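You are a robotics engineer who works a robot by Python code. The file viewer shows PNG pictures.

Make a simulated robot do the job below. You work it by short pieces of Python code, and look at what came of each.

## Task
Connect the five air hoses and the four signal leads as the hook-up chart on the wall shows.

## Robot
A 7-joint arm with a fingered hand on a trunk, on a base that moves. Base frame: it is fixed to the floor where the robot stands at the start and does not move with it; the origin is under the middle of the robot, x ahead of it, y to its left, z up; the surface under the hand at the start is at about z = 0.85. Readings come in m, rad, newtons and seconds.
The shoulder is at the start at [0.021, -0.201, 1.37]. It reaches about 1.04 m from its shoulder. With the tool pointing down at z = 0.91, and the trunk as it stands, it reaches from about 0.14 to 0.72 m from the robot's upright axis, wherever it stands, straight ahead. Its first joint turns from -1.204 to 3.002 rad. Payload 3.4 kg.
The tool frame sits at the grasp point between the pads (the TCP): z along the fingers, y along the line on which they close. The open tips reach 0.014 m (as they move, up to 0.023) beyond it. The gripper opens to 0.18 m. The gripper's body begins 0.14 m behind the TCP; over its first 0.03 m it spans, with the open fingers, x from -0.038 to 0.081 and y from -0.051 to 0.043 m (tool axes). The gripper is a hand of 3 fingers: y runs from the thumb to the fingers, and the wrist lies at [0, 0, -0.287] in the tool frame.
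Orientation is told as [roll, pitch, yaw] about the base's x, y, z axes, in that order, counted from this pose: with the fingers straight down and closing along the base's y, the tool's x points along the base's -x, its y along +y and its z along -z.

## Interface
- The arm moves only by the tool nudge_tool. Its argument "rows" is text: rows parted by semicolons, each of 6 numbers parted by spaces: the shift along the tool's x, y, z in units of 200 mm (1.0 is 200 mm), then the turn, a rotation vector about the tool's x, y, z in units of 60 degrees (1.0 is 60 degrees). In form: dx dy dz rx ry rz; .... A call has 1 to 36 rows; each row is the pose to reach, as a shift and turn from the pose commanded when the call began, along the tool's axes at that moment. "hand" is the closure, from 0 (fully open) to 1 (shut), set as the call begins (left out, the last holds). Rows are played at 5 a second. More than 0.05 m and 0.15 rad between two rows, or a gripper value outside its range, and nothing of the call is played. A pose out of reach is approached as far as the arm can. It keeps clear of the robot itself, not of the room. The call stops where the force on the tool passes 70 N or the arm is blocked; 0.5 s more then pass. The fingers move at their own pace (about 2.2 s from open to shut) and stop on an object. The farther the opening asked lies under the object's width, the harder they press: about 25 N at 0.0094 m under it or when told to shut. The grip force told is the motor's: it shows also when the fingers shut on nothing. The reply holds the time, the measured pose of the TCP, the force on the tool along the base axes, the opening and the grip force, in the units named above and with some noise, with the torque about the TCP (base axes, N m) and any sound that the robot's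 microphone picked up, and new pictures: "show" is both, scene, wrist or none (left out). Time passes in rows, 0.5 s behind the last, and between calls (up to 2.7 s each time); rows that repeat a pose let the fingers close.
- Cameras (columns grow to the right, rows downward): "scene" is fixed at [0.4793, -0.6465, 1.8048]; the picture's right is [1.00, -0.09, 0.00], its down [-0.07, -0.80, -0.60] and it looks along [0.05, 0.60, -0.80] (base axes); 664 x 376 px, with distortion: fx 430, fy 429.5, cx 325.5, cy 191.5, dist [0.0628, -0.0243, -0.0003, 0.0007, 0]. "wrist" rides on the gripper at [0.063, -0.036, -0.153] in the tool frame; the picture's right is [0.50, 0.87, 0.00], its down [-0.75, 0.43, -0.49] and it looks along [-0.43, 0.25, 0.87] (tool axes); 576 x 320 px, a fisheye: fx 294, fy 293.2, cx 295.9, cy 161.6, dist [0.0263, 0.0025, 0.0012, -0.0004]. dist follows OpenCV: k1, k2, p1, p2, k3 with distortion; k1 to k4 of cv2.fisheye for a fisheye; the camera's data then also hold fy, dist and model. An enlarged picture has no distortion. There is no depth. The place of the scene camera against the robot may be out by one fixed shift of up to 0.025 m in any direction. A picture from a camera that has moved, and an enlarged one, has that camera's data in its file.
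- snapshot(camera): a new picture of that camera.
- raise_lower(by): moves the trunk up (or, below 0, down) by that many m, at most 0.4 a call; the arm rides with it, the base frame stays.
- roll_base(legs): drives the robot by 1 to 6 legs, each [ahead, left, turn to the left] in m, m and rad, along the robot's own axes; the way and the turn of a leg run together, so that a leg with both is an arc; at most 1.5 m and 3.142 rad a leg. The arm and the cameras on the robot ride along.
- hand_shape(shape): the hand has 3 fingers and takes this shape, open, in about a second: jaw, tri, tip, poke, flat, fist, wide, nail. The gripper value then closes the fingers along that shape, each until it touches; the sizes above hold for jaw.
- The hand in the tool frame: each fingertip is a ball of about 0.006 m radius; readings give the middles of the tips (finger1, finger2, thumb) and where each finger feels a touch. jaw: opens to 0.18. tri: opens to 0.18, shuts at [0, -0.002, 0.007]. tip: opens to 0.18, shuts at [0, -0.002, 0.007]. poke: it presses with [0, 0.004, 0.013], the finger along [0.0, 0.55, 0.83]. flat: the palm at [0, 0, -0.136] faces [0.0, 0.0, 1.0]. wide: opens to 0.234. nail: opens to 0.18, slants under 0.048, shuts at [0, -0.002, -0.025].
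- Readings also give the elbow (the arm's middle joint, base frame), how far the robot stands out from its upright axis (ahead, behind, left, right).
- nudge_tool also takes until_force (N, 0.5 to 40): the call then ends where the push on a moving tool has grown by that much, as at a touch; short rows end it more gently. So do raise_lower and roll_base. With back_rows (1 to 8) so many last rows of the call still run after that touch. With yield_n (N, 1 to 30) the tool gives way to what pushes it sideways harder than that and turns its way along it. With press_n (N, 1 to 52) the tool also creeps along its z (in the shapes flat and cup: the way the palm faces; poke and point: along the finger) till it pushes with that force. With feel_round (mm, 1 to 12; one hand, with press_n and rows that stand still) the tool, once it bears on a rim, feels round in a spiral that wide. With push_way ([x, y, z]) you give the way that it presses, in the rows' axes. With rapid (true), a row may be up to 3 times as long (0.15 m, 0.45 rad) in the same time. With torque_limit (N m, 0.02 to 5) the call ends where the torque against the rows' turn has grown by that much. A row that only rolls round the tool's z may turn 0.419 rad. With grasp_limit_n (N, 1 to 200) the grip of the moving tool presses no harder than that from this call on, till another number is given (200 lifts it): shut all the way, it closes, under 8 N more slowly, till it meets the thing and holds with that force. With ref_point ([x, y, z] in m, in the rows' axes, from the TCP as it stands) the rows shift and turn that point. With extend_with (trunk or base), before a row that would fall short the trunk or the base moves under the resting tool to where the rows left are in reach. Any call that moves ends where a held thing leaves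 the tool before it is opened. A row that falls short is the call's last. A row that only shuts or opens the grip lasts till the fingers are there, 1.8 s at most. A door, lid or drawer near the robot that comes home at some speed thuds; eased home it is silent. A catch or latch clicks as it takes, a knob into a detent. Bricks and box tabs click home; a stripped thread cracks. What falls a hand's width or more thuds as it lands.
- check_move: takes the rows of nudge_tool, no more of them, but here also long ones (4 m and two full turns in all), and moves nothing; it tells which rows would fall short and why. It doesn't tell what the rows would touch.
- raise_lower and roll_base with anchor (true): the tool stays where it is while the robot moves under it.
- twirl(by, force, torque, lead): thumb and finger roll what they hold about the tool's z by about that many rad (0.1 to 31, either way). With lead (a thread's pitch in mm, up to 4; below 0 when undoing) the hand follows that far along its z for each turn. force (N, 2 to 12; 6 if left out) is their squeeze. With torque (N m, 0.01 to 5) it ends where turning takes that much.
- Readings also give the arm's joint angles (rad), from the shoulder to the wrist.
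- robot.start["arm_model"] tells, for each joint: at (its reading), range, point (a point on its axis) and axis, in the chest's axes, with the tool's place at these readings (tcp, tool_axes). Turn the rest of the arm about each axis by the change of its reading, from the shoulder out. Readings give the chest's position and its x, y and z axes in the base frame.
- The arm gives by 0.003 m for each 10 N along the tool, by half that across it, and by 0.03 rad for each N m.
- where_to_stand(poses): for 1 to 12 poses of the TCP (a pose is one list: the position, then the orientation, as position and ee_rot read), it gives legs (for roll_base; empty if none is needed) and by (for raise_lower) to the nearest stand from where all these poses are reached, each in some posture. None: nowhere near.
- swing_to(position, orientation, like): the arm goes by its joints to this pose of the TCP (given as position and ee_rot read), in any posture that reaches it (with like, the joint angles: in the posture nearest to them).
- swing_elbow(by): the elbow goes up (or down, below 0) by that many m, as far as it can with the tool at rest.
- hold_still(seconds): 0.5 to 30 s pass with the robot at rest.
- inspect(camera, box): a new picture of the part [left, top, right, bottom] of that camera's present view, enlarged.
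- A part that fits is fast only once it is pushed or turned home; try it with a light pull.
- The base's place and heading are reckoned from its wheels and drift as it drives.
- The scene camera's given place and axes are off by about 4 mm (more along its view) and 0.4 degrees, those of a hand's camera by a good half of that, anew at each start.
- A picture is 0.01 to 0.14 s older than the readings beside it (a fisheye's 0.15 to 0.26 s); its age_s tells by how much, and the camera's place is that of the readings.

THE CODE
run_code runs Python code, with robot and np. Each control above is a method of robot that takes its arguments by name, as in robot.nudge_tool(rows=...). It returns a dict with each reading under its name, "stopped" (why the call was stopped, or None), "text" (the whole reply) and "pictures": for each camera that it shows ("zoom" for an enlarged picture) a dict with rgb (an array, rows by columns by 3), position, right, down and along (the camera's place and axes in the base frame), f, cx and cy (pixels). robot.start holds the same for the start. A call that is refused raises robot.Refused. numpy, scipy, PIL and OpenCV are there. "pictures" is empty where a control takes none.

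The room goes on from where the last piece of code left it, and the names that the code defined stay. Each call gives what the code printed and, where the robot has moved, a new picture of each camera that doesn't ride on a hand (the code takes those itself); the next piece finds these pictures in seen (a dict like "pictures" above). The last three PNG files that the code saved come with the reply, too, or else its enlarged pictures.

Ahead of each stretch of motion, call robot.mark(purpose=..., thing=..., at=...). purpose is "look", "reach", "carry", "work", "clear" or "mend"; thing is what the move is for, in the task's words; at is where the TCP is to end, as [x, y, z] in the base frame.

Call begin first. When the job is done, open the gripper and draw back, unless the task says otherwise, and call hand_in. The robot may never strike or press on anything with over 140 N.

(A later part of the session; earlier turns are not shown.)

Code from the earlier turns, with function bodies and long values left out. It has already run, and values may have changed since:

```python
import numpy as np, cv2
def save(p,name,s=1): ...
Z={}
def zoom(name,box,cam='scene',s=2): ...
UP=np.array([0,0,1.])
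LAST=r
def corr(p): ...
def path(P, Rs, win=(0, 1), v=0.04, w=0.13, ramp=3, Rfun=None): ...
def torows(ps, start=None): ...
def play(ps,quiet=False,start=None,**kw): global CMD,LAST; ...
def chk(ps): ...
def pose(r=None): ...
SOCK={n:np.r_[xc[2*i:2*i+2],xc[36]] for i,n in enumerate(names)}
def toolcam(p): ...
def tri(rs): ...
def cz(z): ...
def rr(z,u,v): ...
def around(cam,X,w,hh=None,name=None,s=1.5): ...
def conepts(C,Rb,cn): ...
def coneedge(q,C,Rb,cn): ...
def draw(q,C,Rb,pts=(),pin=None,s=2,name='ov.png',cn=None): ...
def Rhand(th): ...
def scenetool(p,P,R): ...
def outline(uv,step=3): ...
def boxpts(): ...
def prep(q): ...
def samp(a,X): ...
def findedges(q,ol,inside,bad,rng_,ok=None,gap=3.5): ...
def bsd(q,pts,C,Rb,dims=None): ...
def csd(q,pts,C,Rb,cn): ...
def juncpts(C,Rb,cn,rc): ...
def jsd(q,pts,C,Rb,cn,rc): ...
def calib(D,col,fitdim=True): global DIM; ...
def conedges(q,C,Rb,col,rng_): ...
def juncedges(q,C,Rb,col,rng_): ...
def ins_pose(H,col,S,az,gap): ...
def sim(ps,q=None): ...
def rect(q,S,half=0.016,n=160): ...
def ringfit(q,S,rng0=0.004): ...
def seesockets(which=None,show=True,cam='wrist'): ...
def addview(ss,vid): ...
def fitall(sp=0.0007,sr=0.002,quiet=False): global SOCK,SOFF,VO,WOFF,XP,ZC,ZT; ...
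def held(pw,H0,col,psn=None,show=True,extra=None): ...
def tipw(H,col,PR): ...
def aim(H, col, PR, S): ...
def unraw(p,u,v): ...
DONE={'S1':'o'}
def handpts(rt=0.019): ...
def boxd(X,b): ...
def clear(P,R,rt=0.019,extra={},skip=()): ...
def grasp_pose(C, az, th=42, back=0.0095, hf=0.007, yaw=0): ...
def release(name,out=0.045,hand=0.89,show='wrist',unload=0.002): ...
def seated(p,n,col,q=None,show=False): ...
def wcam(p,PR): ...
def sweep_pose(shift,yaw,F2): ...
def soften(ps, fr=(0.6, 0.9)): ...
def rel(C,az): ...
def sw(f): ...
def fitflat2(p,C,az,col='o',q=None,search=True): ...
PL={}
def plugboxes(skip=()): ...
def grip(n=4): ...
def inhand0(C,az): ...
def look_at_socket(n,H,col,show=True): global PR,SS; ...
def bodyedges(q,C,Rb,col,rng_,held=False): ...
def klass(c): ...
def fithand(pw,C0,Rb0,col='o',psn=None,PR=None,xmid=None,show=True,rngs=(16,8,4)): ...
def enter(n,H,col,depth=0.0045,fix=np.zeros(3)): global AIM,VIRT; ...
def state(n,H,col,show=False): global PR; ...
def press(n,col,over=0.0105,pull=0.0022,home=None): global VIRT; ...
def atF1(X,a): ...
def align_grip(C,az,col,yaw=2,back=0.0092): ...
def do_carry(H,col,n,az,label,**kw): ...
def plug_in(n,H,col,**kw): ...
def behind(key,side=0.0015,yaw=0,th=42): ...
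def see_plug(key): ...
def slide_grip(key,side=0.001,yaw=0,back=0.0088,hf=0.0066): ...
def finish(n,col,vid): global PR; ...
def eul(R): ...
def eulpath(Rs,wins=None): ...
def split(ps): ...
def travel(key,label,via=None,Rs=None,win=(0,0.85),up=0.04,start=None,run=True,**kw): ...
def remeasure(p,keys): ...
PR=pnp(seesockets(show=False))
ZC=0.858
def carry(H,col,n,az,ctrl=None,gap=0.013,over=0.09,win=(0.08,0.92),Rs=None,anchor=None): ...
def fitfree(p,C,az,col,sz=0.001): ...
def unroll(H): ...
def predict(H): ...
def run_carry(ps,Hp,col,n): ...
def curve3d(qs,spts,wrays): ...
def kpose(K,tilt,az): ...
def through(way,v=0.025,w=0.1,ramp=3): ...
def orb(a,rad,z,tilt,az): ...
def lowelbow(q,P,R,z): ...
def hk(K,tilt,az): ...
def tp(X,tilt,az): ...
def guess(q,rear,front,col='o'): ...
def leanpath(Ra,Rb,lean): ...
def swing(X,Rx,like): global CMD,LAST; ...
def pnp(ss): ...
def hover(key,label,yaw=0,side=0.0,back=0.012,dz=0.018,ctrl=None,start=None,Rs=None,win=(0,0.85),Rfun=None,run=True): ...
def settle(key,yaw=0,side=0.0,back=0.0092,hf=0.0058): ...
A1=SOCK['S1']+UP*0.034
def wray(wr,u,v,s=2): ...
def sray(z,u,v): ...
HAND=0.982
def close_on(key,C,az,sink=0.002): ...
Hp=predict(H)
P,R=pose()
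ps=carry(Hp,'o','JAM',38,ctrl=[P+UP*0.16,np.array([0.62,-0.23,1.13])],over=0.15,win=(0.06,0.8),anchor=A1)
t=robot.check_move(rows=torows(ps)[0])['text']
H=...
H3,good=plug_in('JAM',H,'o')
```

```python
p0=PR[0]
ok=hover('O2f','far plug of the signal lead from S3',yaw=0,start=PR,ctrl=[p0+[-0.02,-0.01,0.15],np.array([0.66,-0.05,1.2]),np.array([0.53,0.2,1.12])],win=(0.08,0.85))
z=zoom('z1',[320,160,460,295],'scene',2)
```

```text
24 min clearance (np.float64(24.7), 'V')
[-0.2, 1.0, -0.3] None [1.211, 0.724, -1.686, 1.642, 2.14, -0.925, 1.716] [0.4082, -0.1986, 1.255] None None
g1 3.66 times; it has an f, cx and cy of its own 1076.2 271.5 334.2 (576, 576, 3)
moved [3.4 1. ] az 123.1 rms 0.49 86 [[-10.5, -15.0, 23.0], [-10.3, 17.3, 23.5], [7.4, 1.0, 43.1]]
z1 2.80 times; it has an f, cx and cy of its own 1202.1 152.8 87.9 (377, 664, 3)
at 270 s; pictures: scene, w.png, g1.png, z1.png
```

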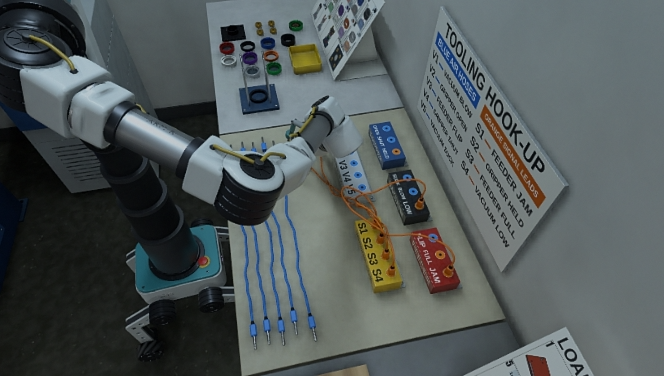

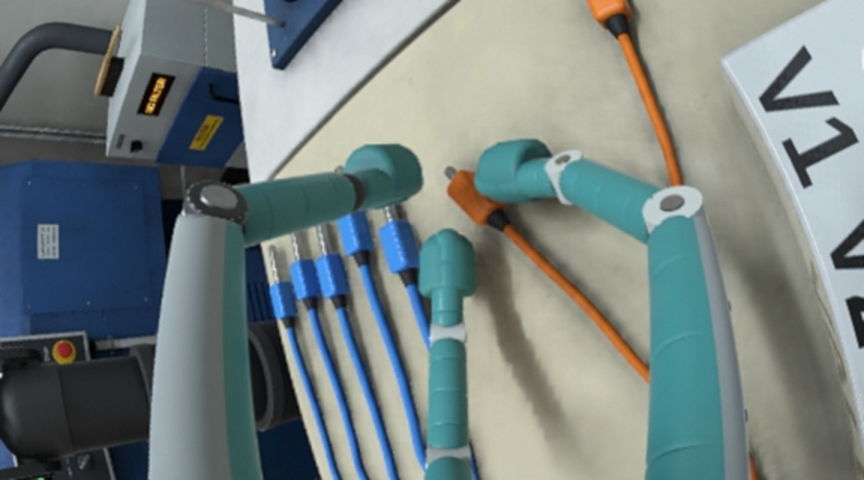

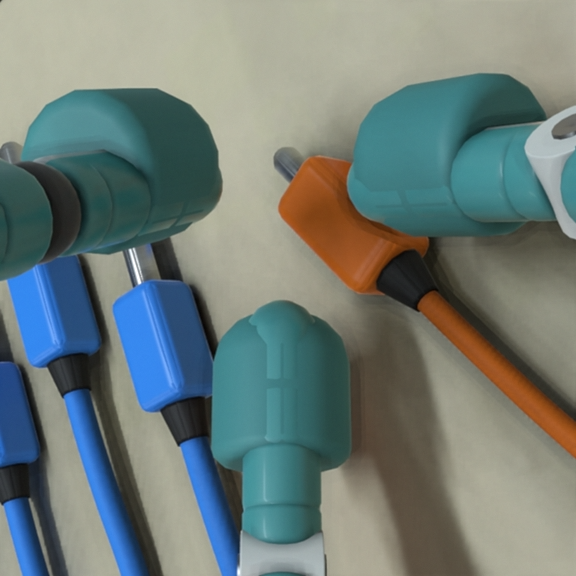

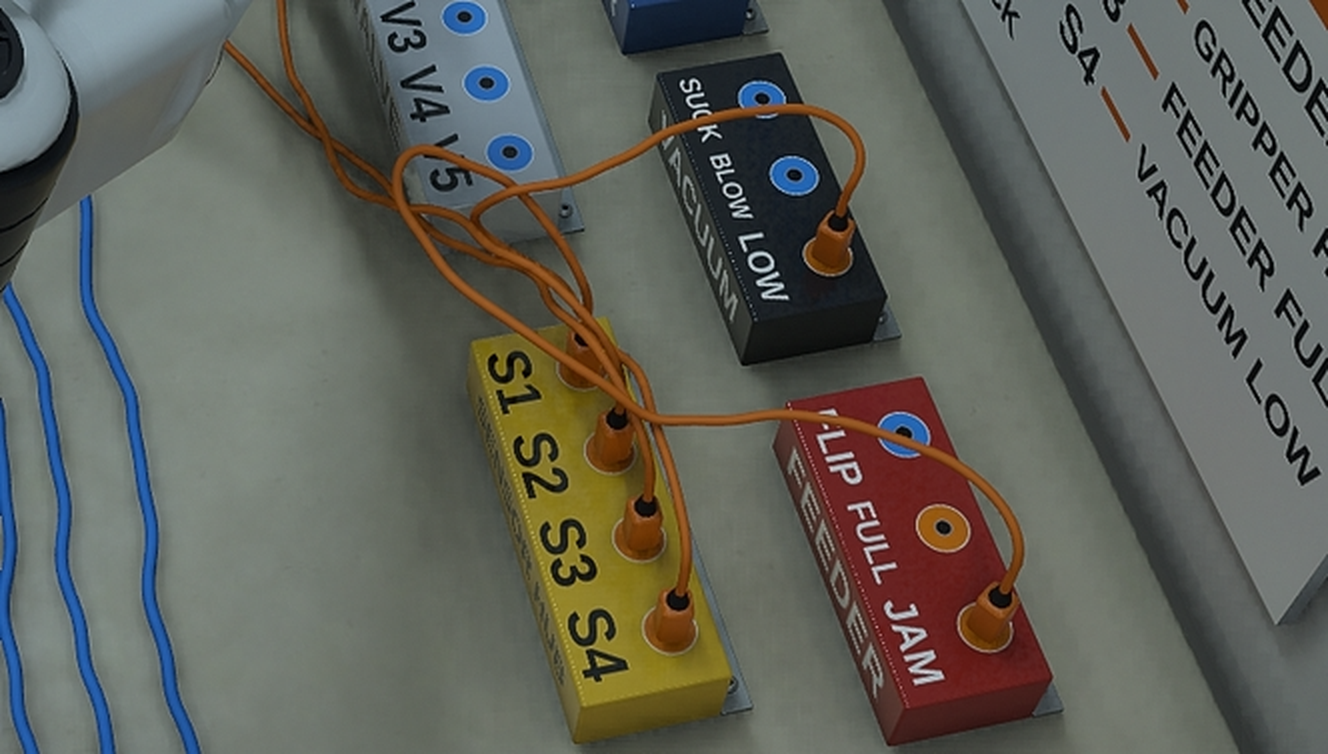

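```python
def close_on(key,C,az,sink=0.0015):
    col=PL[key][2];P,R=pose();r=play([(P-UP*sink,R)]*4,hand=HAND,grasp_limit_n=16,start=(P,R),show='wrist',quiet=True);print('grip',r['gripper_force'],r['width'],r['force'],r['fingertips'],r.get('touch'))
    zoom('g2',[255,100,345,190],'wrist',1.0);H0=inhand0(C,az);H=held(Z['g2'],(np.array([0.0015,0.0008,0.0105])*0.7+0.3*H0[0],H0[1]),col,show=True)
    if r['gripper_force']>5 and r.get('touch') and all(t is not None for t in r['touch'][:2]): PL.pop(key)
    return H
H=settle('O2f',yaw=0,side=0.0,back=0.009,hf=0.0058)
```

```text
g1 4.27 times; it has an f, cx and cy of its own 1255.4 269.0 340.8 (576, 576, 3)
flank [[-7.9, -14.9, 5.6], [-7.7, 17.4, 6.0], [10.0, 1.1, 25.7]] az 123.1 0.78 151 None [0.9, -0.1, 0.2]
grip 16.1 0.0111 [-0.3, 0.4, 3.3] [[0.0108, 0.0046, 0.0071], [-0.01, 0.0044, 0.0075], [-0.0005, -0.0047, 0.0042]] [[0.0077, 0.0034, 0.0064], [-0.007, 0.0038, 0.0062], [0.0002, -0.0043, 0.0092]]
g2 6.26 times; it has an f, cx and cy of its own 1841.8 261.5 395.6 (576, 576, 3)
C [-0.   0.6 15. ] th 40.9 yaw 0.3 roll 0.7 tip [  0.1 -13.8  31.6] rms 0.43 34 59 20 0
depth votes [ 2.4 -1.3 -0.9] -> -0.3 C [ 0.1  0.5 14.7] tips [[-8.4, -10.7, 2.0], [-8.0, 10.1, 1.6], [-4.5, 0.7, 10.8]]
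at 273 s; pictures: scene, g1.png, g2.png, ov.png
```

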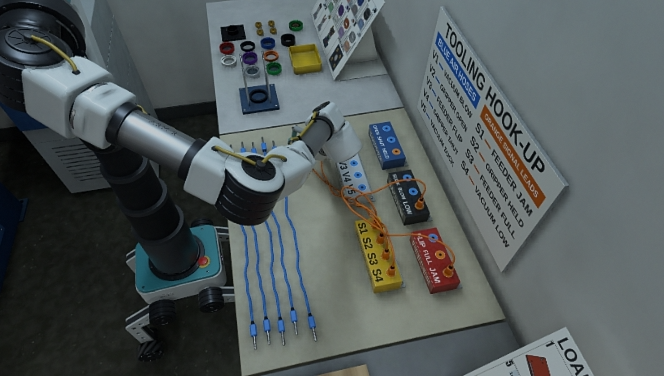

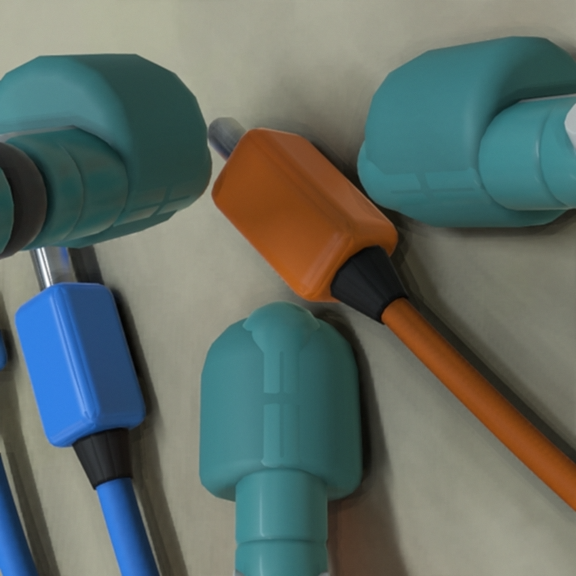

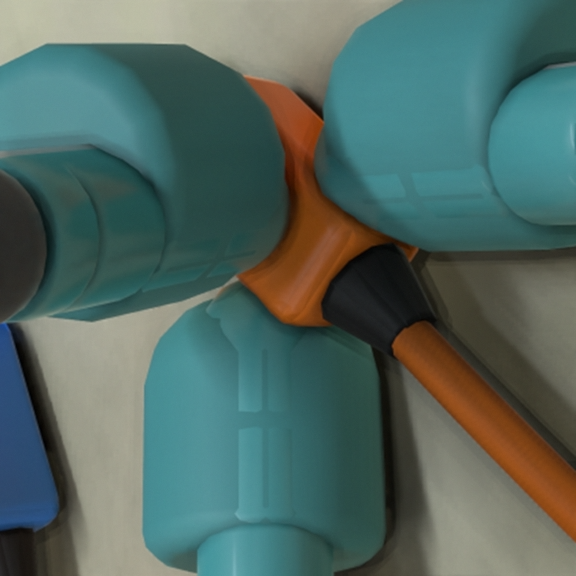

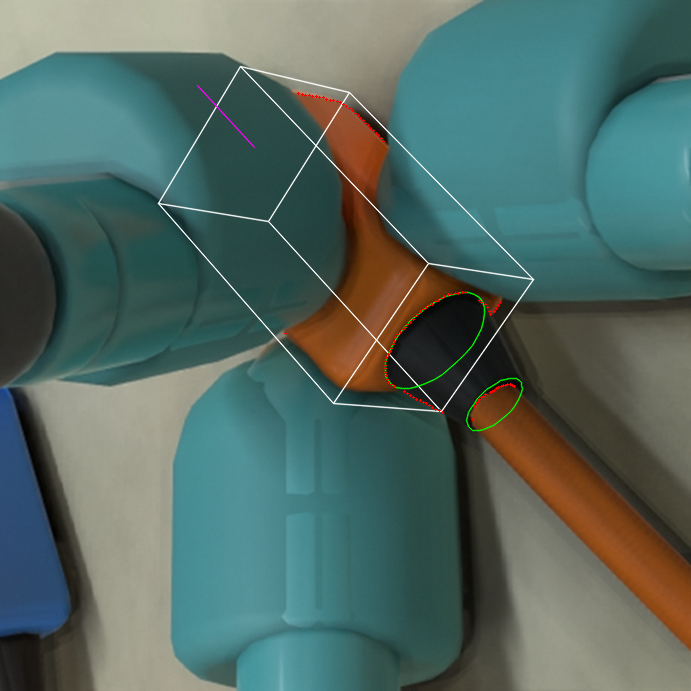

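```python
Hp=predict(H);P,R=pose();A3=SOCK['S3']+UP*0.034
Pi,Ri=ins_pose(Hp,'o',SOCK['FULL'],-35,0.013)
Xh=Pi+np.array([-0.012,0.008,0.09])
ps=path([P,P+[0.005,-0.04,0.08],np.array([0.46,0.04,1.07]),np.array([0.45,-0.24,1.12]),np.array([0.66,-0.22,1.14]),Xh+[-0.03,0,0.05],Xh],None,win=(0.08,0.8),v=0.04,w=0.13,Rfun=eulpath([R,Ri]))
s_=sim(ps);print(np.c_[s_,[x[0] for x in ps],[np.linalg.norm(x[0]-A3) for x in ps]][::2].round(2));t=robot.check_move(rows=torows(ps)[0])['text'];print(t,min(clear(*x,0.011) for x in ps))
if 'every row' in t and s_[:,5].max()<-0.25:
    robot.mark(purpose='carry',thing='signal lead plug to FULL',at=(Pi-UP*0.022).round(4).tolist())
    r=play(ps,show='wrist');save(r['pictures']['wrist'],'w.png',2)
    z=zoom('z1',[290,120,450,290],'scene',2)
```

```text
[[ 1.18  0.73 -1.67  1.61  2.15 -0.94  1.67  0.    0.41 -0.2   1.25  0.49  0.23  0.88  0.44]
 [ 1.25  0.86 -1.66  1.73  2.17 -1.    1.7   0.    0.39 -0.24  1.28  0.49  0.19  0.93  0.4 ]
 [ 1.37  1.01 -1.68  1.88  2.11 -1.09  1.77  0.    0.36 -0.28  1.32  0.48  0.13  0.97  0.36]
 [ 1.49  1.14 -1.69  2.01  2.01 -1.22  1.83  0.    0.33 -0.32  1.35  0.49  0.06  1.01  0.31]
 [ 1.6   1.24 -1.69  2.11  1.86 -1.38  1.87  0.    0.3  -0.34  1.37  0.5  -0.01  1.05  0.27]
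 [ 1.67  1.31 -1.69  2.19  1.68 -1.51  1.86  0.    0.28 -0.35  1.38  0.52 -0.07  1.07  0.24]
 [ 1.69  1.35 -1.7   2.25  1.45 -1.57  1.82  0.    0.27 -0.36  1.38  0.55 -0.12  1.09  0.22]
 [ 1.66  1.35 -1.75  2.25  1.16 -1.56  1.77  0.    0.26 -0.36  1.37  0.6  -0.16  1.1   0.2 ]
 [ 1.61  1.28 -1.81  2.15  0.87 -1.48  1.76  0.    0.29 -0.35  1.37  0.67 -0.18  1.1   0.17]
 [ 1.56  1.13 -1.84  1.92  0.81 -1.38  1.74  0.    0.33 -0.31  1.36  0.74 -0.17  1.07  0.16]
 [ 1.51  1.   -1.85  1.71  0.8  -1.28  1.73  0.    0.37 -0.28  1.34  0.79 -0.16  1.04  0.15]]
every row is in reach
fingertips at the last pose, as now bent (base frame): [[0.812, -0.15, 1.024], [0.8, -0.167, 1.025], [0.798, -0.154, 1.021]] (np.float64(22.5), 'V')
time: 277.8 | position: [0.799, -0.1536, 1.0283] | ee_rot: [0.639, -0.004, -2.181] | force: [-0.3, -0.8, -0.7] | torque: [0.03, 0.05, 0.01] | width: 0.0077 | gripper_force: 16.0 | fingertips: [[0.0101, 0.0046, 0.0064], [-0.0096, 0.0062, 0.0072], [0.0, -0.0041, 0.0055]] | touch: [[0.0069, 0.0045, 0.0061], [-0.0072, 0.0051, 0.0072], [-0.0003, -0.0002, 0.0084]] | joint angles: [1.52, 0.967, -1.88, 1.691, 0.813, -1.272, 1.749] | joints allow a turn about the tool's z of: [1.396, -4.887]
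  n 22 err [-0.0538 -0.2677  1.365 ] [0.3736 0.2076 0.0474] stopped None
z1 2.22 times; it has an f, cx and cy of its own 954.5 234.0 158.5 (377, 664, 3)
at 278 s; pictures: scene, w.png, z1.png
```

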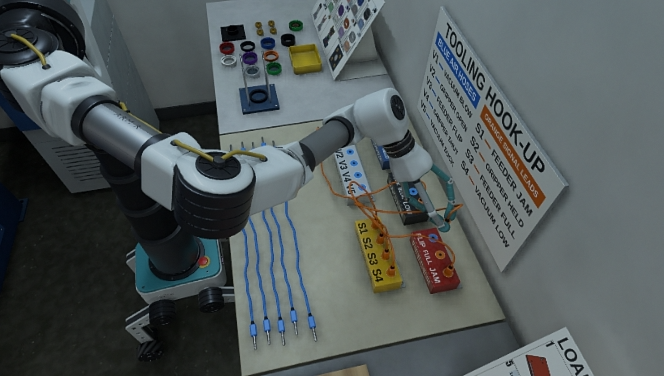

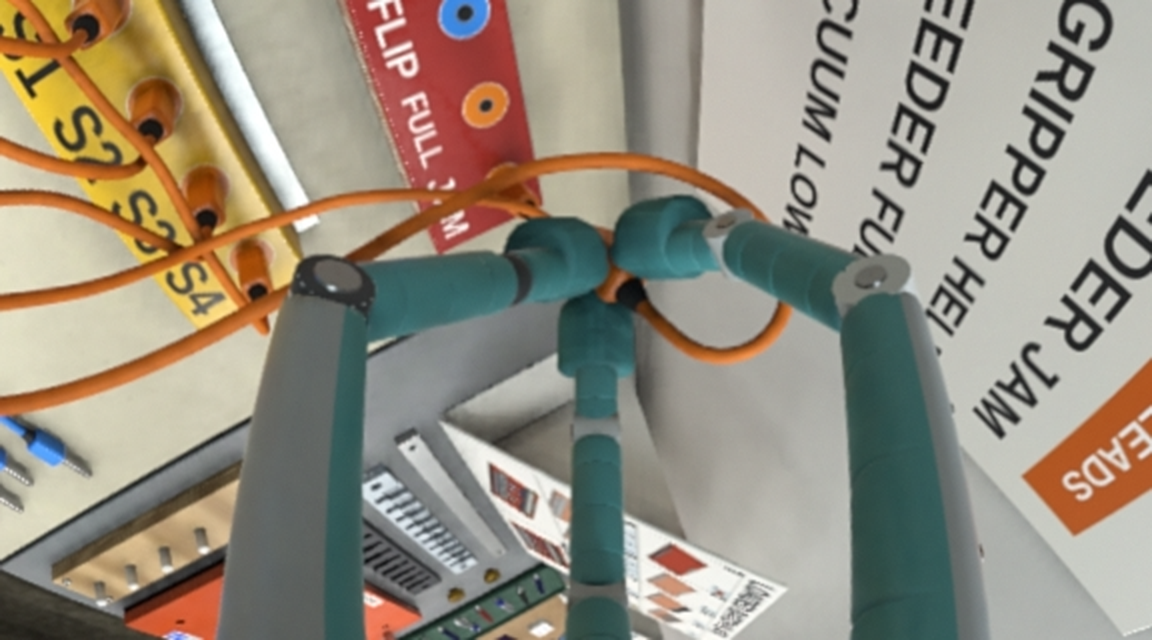

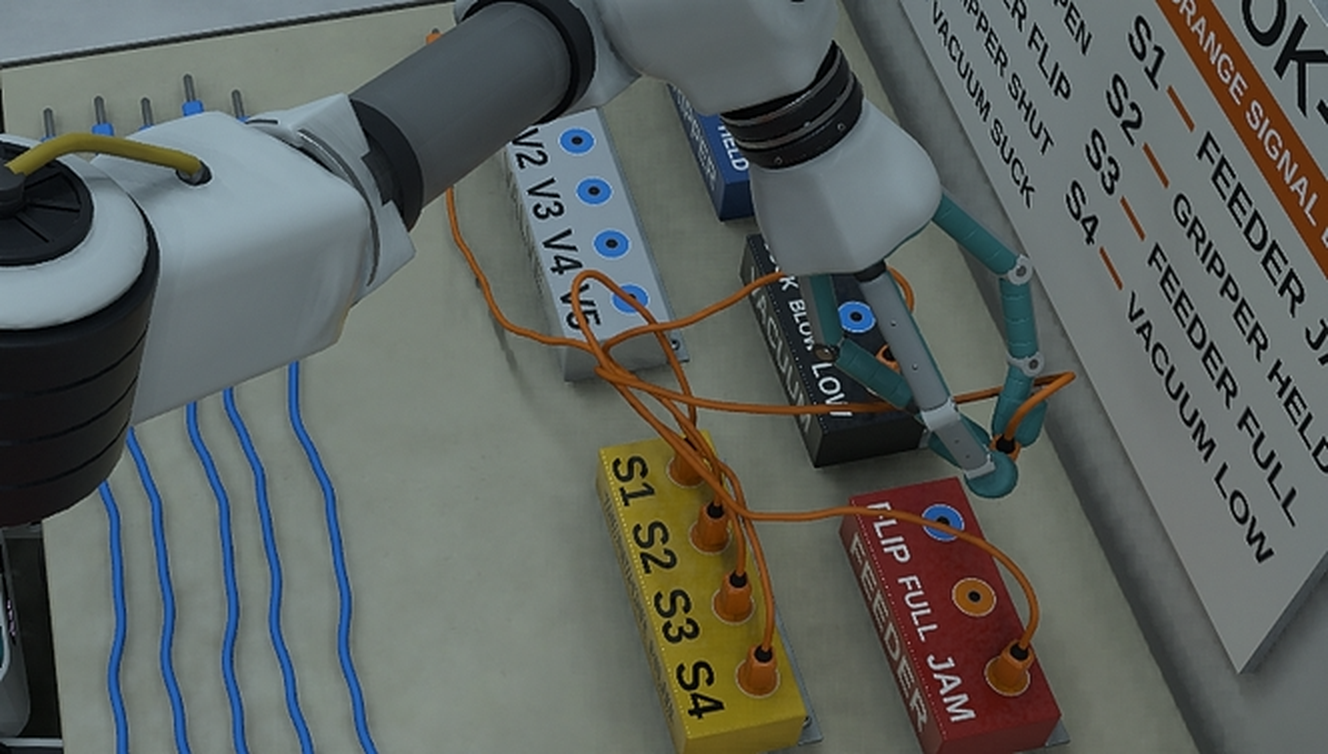

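```python
wr=corr(LAST['pictures']['wrist']);qs=corr(Z['z1'])
def tri_curve(sp,wp):
    sp=[((u+.5)/2-.5,(v+.5)/2-.5) for u,v in sp]
    for x,o in zip(wp,curve3d(qs,sp,[wray(wr,*x) for x in wp])): print(x,o)
tri_curve([(610,372),(660,395),(720,406),(800,410),(890,406),(960,398),(1000,390),(1040,380),(1070,374)],[(20,402),(130,366),(240,318),(380,245),(450,200),(520,168),(600,159),(680,171),(740,198)])
print()
tri_curve([(700,465),(730,500),(760,517),(820,514),(880,511),(940,524),(990,552),(1020,585),(1035,620)],[(10,301),(120,281),(220,242),(300,212),(380,196),(460,198),(520,207)])
print(pose()[0])
```

```text
(20, 402) [([0.654, -0.114, 1.028], np.float64(0.0))]
(130, 366) [([0.681, -0.121, 1.026], np.float64(0.0))]
(240, 318) [([0.709, -0.124, 1.023], np.float64(0.0))]
(380, 245) [([0.745, -0.123, 1.019], np.float64(0.0))]
(450, 200) [([0.765, -0.121, 1.015], np.float64(0.0))]
(520, 168) [([0.784, -0.119, 1.014], np.float64(0.0))]
(600, 159) [([0.805, -0.121, 1.019], np.float64(0.0))]
(680, 171) [([0.824, -0.124, 1.029], np.float64(0.1))]
(740, 198) [([0.836, -0.129, 1.042], np.float64(0.0))]

(10, 301) []
(120, 281) [([0.671, -0.13, 0.978], np.float64(0.0))]
(220, 242) [([0.699, -0.146, 0.957], np.float64(0.1))]
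(300, 212) [([0.728, -0.147, 0.957], np.float64(0.0))]
(380, 196) [([0.755, -0.15, 0.961], np.float64(0.0))]
(460, 198) [([0.782, -0.16, 0.964], np.float64(0.1))]
(520, 207) [([0.805, -0.176, 0.962], np.float64(0.0))]
[ 0.7994 -0.1548  1.0284]
at 278 s; pictures: none, as the robot has not moved
```

```python
P,R=pose();Pi,Ri=ins_pose(Hp,'o',SOCK['FULL'],-35,0.013)
ps=soften(path([P,np.r_[Pi[:2]+[0.014,0.022],P[2]-0.02],Pi+[0.012,0.02,0.012],Pi],[R,Ri],win=(0,0.85),v=0.022,w=0.12,ramp=2),(0.85,));print(min(clear(*x,0.011) for x in ps));chk(ps)
H=run_carry(ps,Hp,'o','FULL');save(LAST['pictures']['wrist'],'w2.png',2)
```

```text
(np.float64(25.7), 'plug JAM')
7 every row is in reach
fingertips at the last pose, as now bent (base frame): [[0.824, -0.159, 0.934], [0.813, -0.175, 0.934], [0.811, -0.162, 0.93]]
time: 279.8 | position: [0.8111, -0.1626, 0.9359] | ee_rot: [0.649, -0.007, -2.182] | force: [-0.1, -0.1, 0.1] | torque: [0.0, -0.03, -0.01] | width: 0.0091 | gripper_force: 15.7 | fingertips: [[0.0119, 0.0039, 0.0073], [-0.0093, 0.0042, 0.0071], [-0.0002, -0.0018, 0.0049]] | touch: [[0.0062, 0.0035, 0.0069], [-0.0071, 0.004, 0.007], [-0.0004, -0.0003, 0.0071]] | joint angles: [1.372, 0.892, -1.916, 1.524, 0.714, -1.124, 1.817] | joints allow a turn about the tool's z of: [1.396, -5.061]
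  n 7 err [-0.2497  0.0193 -0.5434] [-0.2056 -0.0192 -0.0446] stopped None
g2 6.26 times; it has an f, cx and cy of its own 1841.8 261.5 395.6 (576, 576, 3)
pnp [-0.8  0.4  0.   0.1 -0.   2.2] rms 0.76 ['S2', 'S3', 'FLIP', 'FULL'] dP [-0.8 -0.3 -0.2]
C [ 1.   2.2 13.1] th 36.3 yaw -0.5 roll 0.3 tip [  0.9 -10.8  30.8] rms 0.51 12 93 15 0
depth votes [ 2.4 -0.6  3. ] -> 1.9 C [ 0.4  2.7 14.8] tips [[-6.8, -11.5, 3.5], [-7.0, 9.7, 3.3], [-5.3, 0.7, 9.5]]
tip-FULL [-0.6 -0.7 12.4] dir [ 0.007 -0.022 -1.   ]
at 280 s; pictures: scene, ov.png, h2.png, w2.png
```

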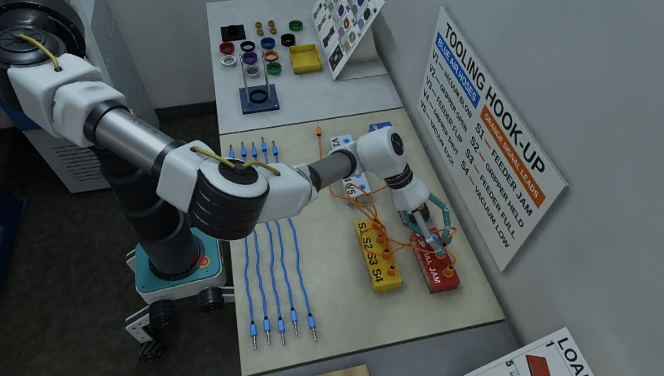

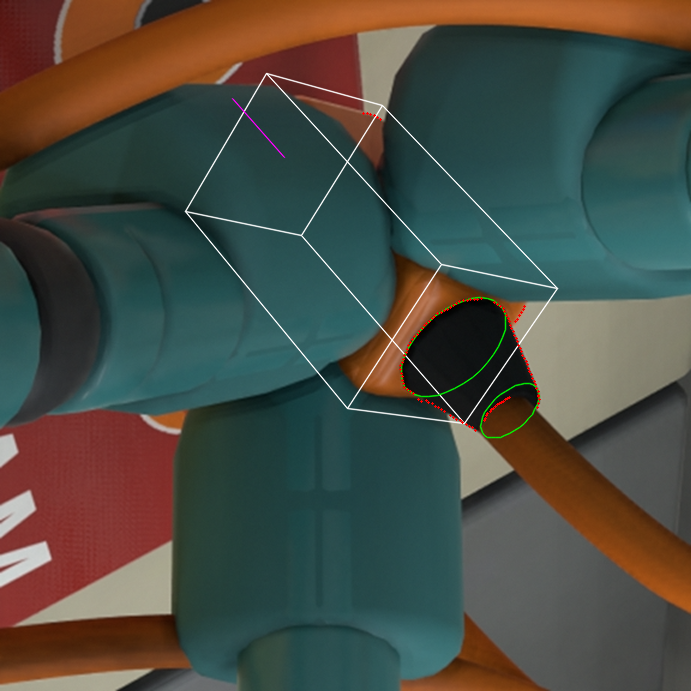

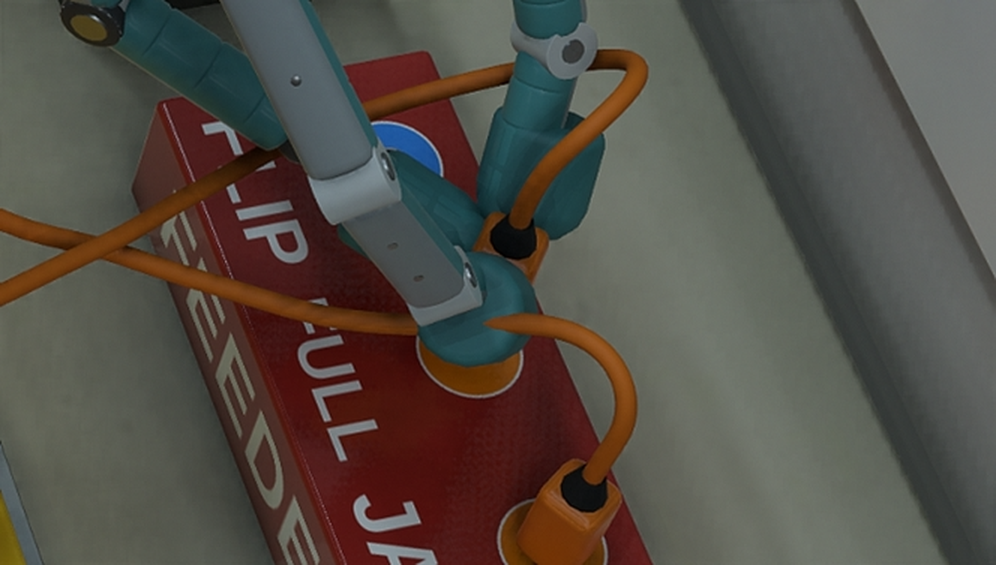

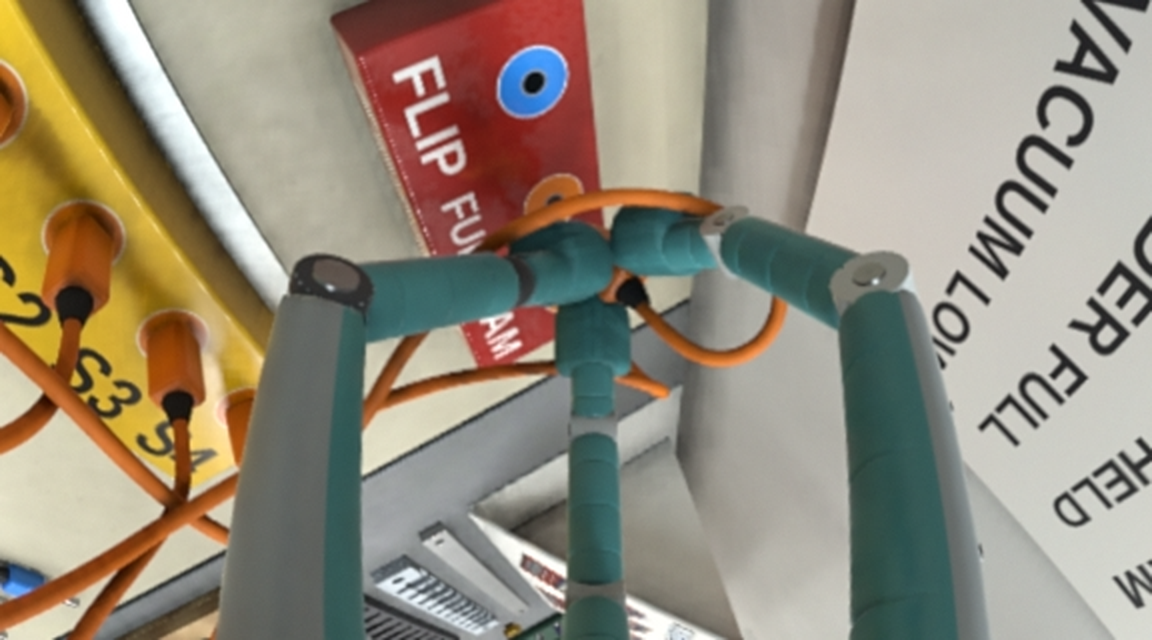

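```python
H3,good=plug_in('FULL',H,'o');print(good,LAST['fingertips'])
if good: finish('FULL','o','v14');save(LAST['pictures']['wrist'],'w.png',2)
```

```text
enter: force [-0.4, 0.1, 2.7] was [-0.1 -0.1  0.1] heard None stopped None
g2 6.26 times; it has an f, cx and cy of its own 1841.8 261.5 395.6 (576, 576, 3)
pnp [-1.1  2.  -1.1 -0.1 -1.  -0.3] rms 0.23 ['S2', 'S3', 'FLIP'] dP [-2.2 -0.5  1.2]
C [ 0.7  2.8 14.5] th 36.3 yaw -0.3 roll -2.1 tip [  0.5 -10.2  32.3] rms 0.49 13 85 25 0
depth votes [ 2.4 -2.   1.2] -> 0.5 C [ 0.5  3.  15. ] tips [[-6.8, -11.5, 3.4], [-7.0, 9.7, 4.0], [-5.3, 0.4, 9.8]]
tip-FULL [ 0.6 -0.4 -1.1] dir [-0.001 -0.001 -1.   ]
False [[0.0119, 0.0039, 0.0073], [-0.0093, 0.0042, 0.0071], [-0.0002, -0.0018, 0.0049]]
at 281 s; pictures: scene, g2.png
```

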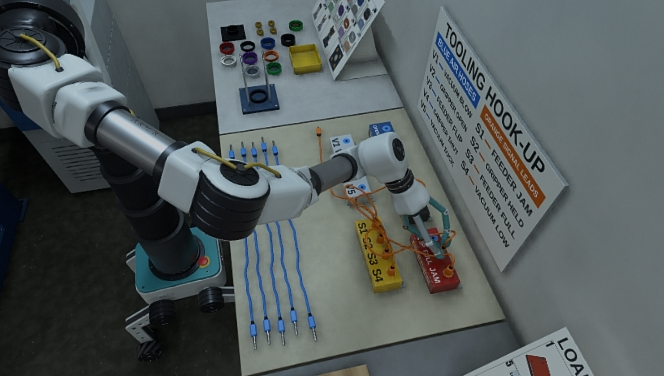

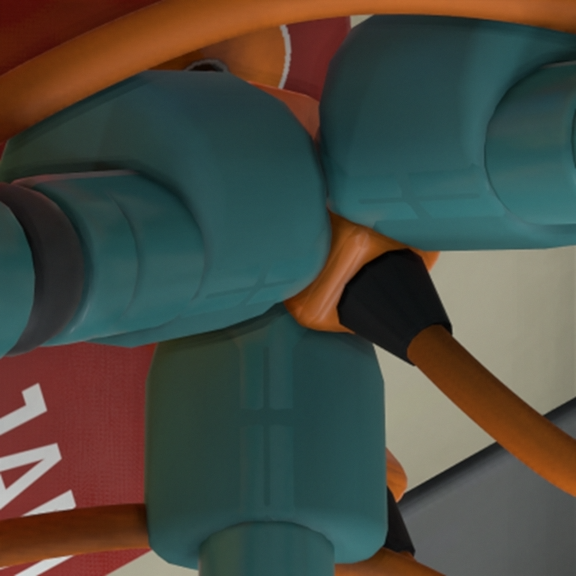

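```python
r=press('FULL','o',over=0.0115);H3,dz=state('FULL',H3,'o')
good=r.get('heard') is not None and dz<-0.008 and not r['stopped'];print(good,LAST['fingertips'])
if good: DONE['FULL']='o';finish('FULL','o','v14');save(LAST['pictures']['wrist'],'w.png',2)
```

```text
press+pull: force [-0.5, 2.0, -3.1] None heard snap stopped None grip 16.1
g2 6.26 times; it has an f, cx and cy of its own 1841.8 261.5 395.6 (576, 576, 3)
pnp [-1.6 -0.  -0.7 -0.1 -0.7  1.8] rms 0.41 ['S2', 'S3', 'S4', 'FLIP'] dP [-1.7  0.5 -0.5]
C [ 1.6  4.2 11.5] th 36.5 yaw -2.2 roll -2.0 tip [ 0.8 -8.9 29.1] rms 0.11 2 21 0 0
depth votes [2.4 3.3 2.5] -> 2.7 C [ 0.7  5.  13.9] tips [[-4.2, -9.5, 7.2], [-4.6, 10.0, 5.0], [-6.6, 0.2, 10.5]]
tip-FULL [ 0.8 -1.1 -8.7] dir [-0.024 -0.024 -0.999]
True [[0.0101, 0.0012, 0.0063], [-0.0093, 0.0042, 0.0071], [0.0003, 0.0005, 0.0024]]
time: 285.1 | position: [0.7904, -0.1468, 0.9798] | ee_rot: [0.635, 0.005, -2.182] | force: [0.5, 0.8, -0.5] | torque: [0.01, 0.0, -0.02] | width: 0.0198 | gripper_force: 0.0 | fingertips: [[0.0142, 0.008, 0.0068], [-0.0142, 0.0082, 0.0076], [-0.0008, -0.0164, 0.0069]] | joint angles: [1.445, 0.949, -1.895, 1.672, 0.756, -1.222, 1.813] | joints allow a turn about the tool's z of: [1.396, -5.061]
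  n 7 err [0.9665 1.0735 2.7207] [-0.0662 -0.1988 -0.0331] stopped None
pnp [-1.5  1.   1.2  1.2  1.9  0.2] rms 1.02 ['S1', 'S2', 'S3', 'FLIP', 'FULL'] dP [-0.9 -1.4 -0.7]
FULL gap under plug mm 0.1 xy [0.8 0.1] edge pts 20
at 285 s; pictures: scene, g2.png, w.png
```

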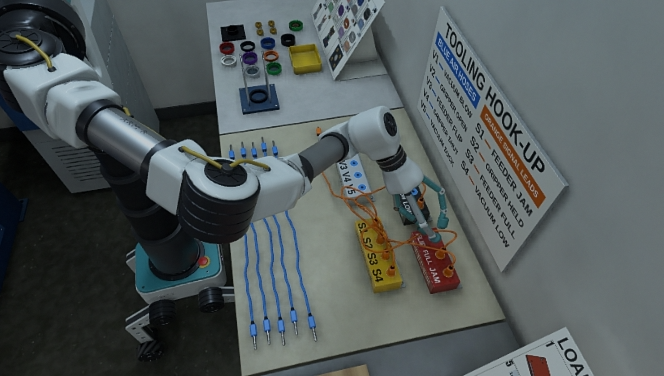

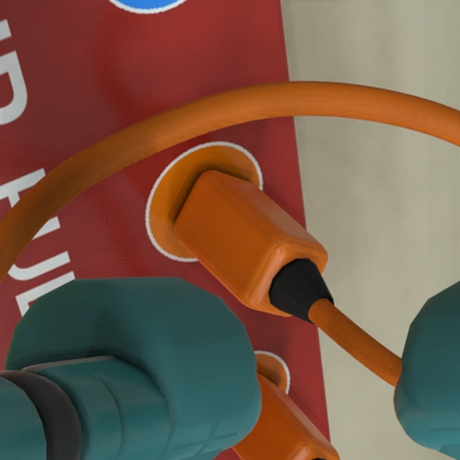

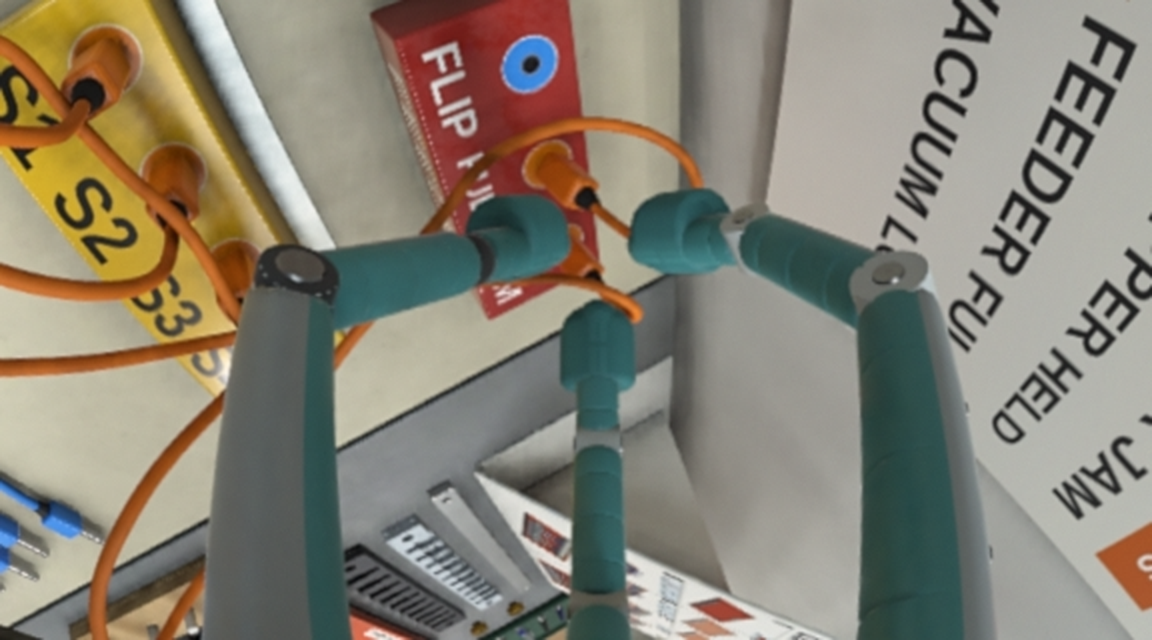

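```python
around('scene',[0.57,0.28,ZC],70,name='h1',s=1.3);remeasure(Z['h1'],['O4f'])
C,az,_=PL['O4f'];C=C+[0.002,0]
for th in (42,46):
  for yw in (0,-8,-16,-24):
    print(th,yw,[[float(clear(*grasp_pose(C+[dx,dy],az,th,back=0.008,hf=0.006,yaw=yw),0.019)[0]) for dx in (0,-0.01,-0.02,-0.03,-0.04)] for dy in (0,0.01,0.02)])
```

```text
O4f [0.5681 0.3029] 88.9 0.4 56 moved [-0.1  0. ]
42 0 [[-16.9, -16.9, -10.3, -1.4, 8.1], [-13.3, -13.3, -11.5, -2.5, 7.0], [-9.8, -9.1, -8.0, -3.5, 5.8]]
42 -8 [[-18.3, -10.3, -0.5, 9.4, 19.4], [-13.9, -11.5, -1.6, 8.3, 18.2], [-9.8, -9.8, -2.8, 7.1, 17.0]]
42 -16 [[-11.8, -2.6, 7.4, 17.4, 27.3], [-11.9, -2.4, 7.6, 17.5, 27.5], [-12.1, -2.2, 7.6, 17.5, 27.5]]
42 -24 [[-5.9, 4.0, 14.0, 23.8, 33.7], [-4.4, 5.6, 15.4, 25.2, 35.2], [-2.7, 7.1, 16.8, 26.7, 36.7]]
46 0 [[-13.0, -13.0, -9.7, -0.7, 8.8], [-9.0, -9.0, -9.0, -1.8, 7.7], [-4.8, -4.3, -3.5, -0.7, 7.3]]
46 -8 [[-16.5, -10.8, -1.0, 8.9, 18.8], [-12.0, -10.8, -2.2, 7.7, 17.7], [-7.4, -6.2, -2.1, 7.0, 16.7]]
46 -16 [[-12.4, -3.0, 7.0, 17.0, 27.0], [-12.4, -3.1, 6.9, 16.9, 26.9], [-9.0, -3.1, 6.9, 16.8, 26.8]]
46 -24 [[-5.9, 3.7, 13.7, 23.6, 33.5], [-4.8, 5.0, 15.0, 24.9, 34.8], [-3.6, 6.4, 16.4, 26.2, 36.1]]
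at 285 s; pictures: h1.png
```

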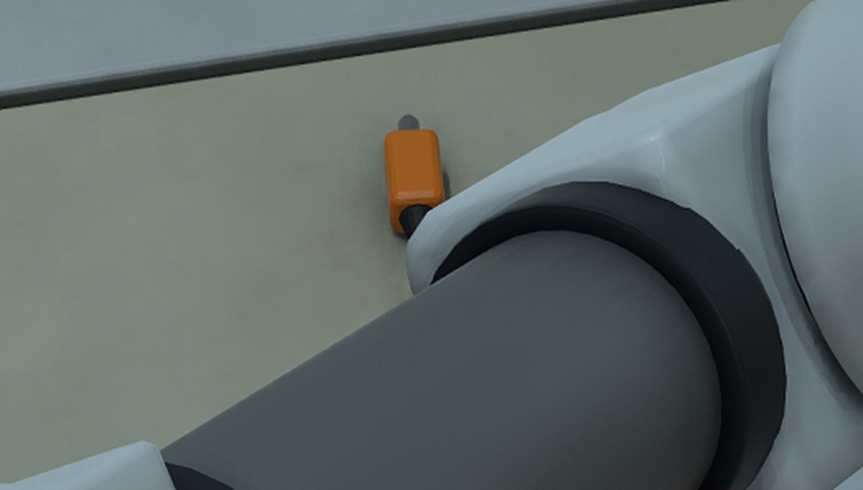

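```python
PL['O4f']=(C,az,'o')
for th in (54,58,62): print(th,[[float(clear(*grasp_pose(C+[dx,0],az,th,back=0.009,hf=0.007,yaw=yw),0.019)[0]) for dx in (0,-0.01,-0.02,-0.03,-0.04)] for yw in (8,0,-8)])
G,RG=grasp_pose(C,az,59,back=0.009,hf=0.007,yaw=4);G1=G+UP*0.018;p0,Ra=PR
ps=soften(path([p0,p0+[-0.02,0.015,0.14],np.array([0.68,0.08,1.2]),G1+[0.01,-0.02,0.2],G1+UP*0.06,G1],None,win=(0.08,0.85),v=0.045,w=0.14,ramp=3,Rfun=eulpath([Ra,RG])),(0.8,))
s_=sim(ps);print(np.c_[s_,[x[0] for x in ps]][::2].round(2));t=robot.check_move(rows=torows(ps,PR)[0])['text'];print(t,min(clear(*x,0.019) for x in ps))
```

```text
54 [[-4.1, -3.5, -2.7, -1.7, 4.5], [-8.4, -7.3, -6.1, 0.8, 10.2], [-9.2, -9.2, -1.8, 8.2, 18.1]]
58 [[0.3, 0.9, 1.7, 2.6, 7.8], [-4.7, -3.8, -2.8, 2.8, 11.2], [-6.5, -6.1, -1.7, 7.9, 17.8]]
62 [[4.2, 5.2, 6.1, 7.0, 11.3], [-0.7, 0.1, 1.0, 5.3, 13.0], [-4.2, -3.0, -0.1, 8.4, 18.0]]
[[ 1.46  0.96 -1.89  1.68  0.77 -1.23  1.8   0.    0.38 -0.27  1.33  0.79 -0.15  0.99]
 [ 1.55  0.97 -1.85  1.81  0.85 -1.38  1.81  0.    0.38 -0.27  1.35  0.77 -0.11  1.06]
 [ 1.63  0.87 -1.76  1.85  1.08 -1.57  1.91  0.    0.4  -0.24  1.38  0.74 -0.04  1.1 ]
 [ 1.65  0.75 -1.66  1.79  1.35 -1.67  2.08  0.    0.43 -0.2   1.39  0.7   0.03  1.11]
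 [ 1.61  0.67 -1.56  1.74  1.54 -1.65  2.27  0.    0.44 -0.18  1.38  0.66  0.11  1.11]
 [ 1.53  0.66 -1.5   1.75  1.63 -1.52  2.46  0.    0.44 -0.17  1.36  0.63  0.17  1.08]
 [ 1.4   0.69 -1.47  1.83  1.6  -1.28  2.65  0.    0.43 -0.18  1.32  0.6   0.23  1.04]
 [ 1.22  0.7  -1.49  1.88  1.44 -1.01  2.81  0.    0.42 -0.19  1.26  0.58  0.28  0.97]
 [ 1.12  0.64 -1.54  1.81  1.33 -0.9   2.81  0.    0.41 -0.17  1.22  0.57  0.3   0.9 ]
 [ 1.1   0.63 -1.55  1.78  1.31 -0.88  2.8   0.    0.41 -0.17  1.22  0.57  0.3   0.89]]
every row is in reach
fingertips at the last pose, as now bent (base frame): [[0.584, 0.297, 0.877], [0.556, 0.297, 0.876], [0.569, 0.317, 0.889]] (np.float64(10.1), 'V')
at 285 s; pictures: scene
```

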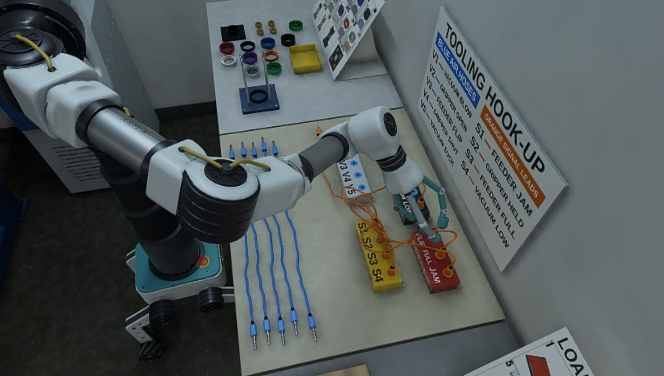

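```python
G,RG=grasp_pose(C,az,62,back=0.009,hf=0.007,yaw=12);G1=G+UP*0.018;print(clear(G,RG,0.019))
ps=soften(path([p0,p0+[-0.02,0.015,0.14],np.array([0.68,0.08,1.2]),G1+[0.01,-0.02,0.2],G1+UP*0.06,G1],None,win=(0.08,0.85),v=0.045,w=0.14,ramp=3,Rfun=eulpath([Ra,RG])),(0.8,))
t=robot.check_move(rows=torows(ps,PR)[0])['text'];print(t)
robot.mark(purpose='reach',thing='far plug of the signal lead from S2',at=G.round(4).tolist())
r=play(ps,start=PR,hand=0.865,show='wrist');save(r['pictures']['wrist'],'w.png',1.5)
zoom('g1',[225,75,375,225],'wrist',1.0);C2,az2,e,n=fitflat2(Z['g1'],C,az,'o');print(C2-C,az2,e,n,rel(C2,az2).tolist())
z=zoom('z1',[320,160,460,295],'scene',2)
```

```text
(np.float64(6.9), 'V')
every row is in reach
fingertips at the last pose, as now bent (base frame): [[0.583, 0.299, 0.876], [0.556, 0.295, 0.876], [0.566, 0.318, 0.888]]
time: 289.2 | position: [0.5694, 0.3006, 0.8869] | ee_rot: [-0.493, -0.003, -2.954] | force: [-0.6, 0.3, -1.0] | torque: [0.01, 0.02, -0.01] | width: 0.0238 | gripper_force: 0.1 | fingertips: [[0.0164, 0.0089, 0.0067], [-0.0163, 0.0086, 0.0085], [-0.0002, -0.0176, 0.0076]] | joint angles: [1.148, 0.574, -1.562, 1.719, 1.412, -0.963, 2.641] | joints allow a turn about the tool's z of: [0.349, -5.585]
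  n 19 err [-0.7763  1.6148  1.0216] [ 0.3175  0.1097 -0.0016] stopped None
g1 3.66 times; it has an f, cx and cy of its own 1076.2 271.5 334.2 (576, 576, 3)
[-0.0005  0.0015] 89.1341189709574 0.47 89 [[-5.1, -15.7, 26.5], [-10.7, 16.6, 25.1], [14.8, 5.4, 38.3]]
z1 2.80 times; it has an f, cx and cy of its own 1202.1 152.8 87.9 (377, 664, 3)
at 289 s; pictures: scene, w.png, g1.png, z1.png
```

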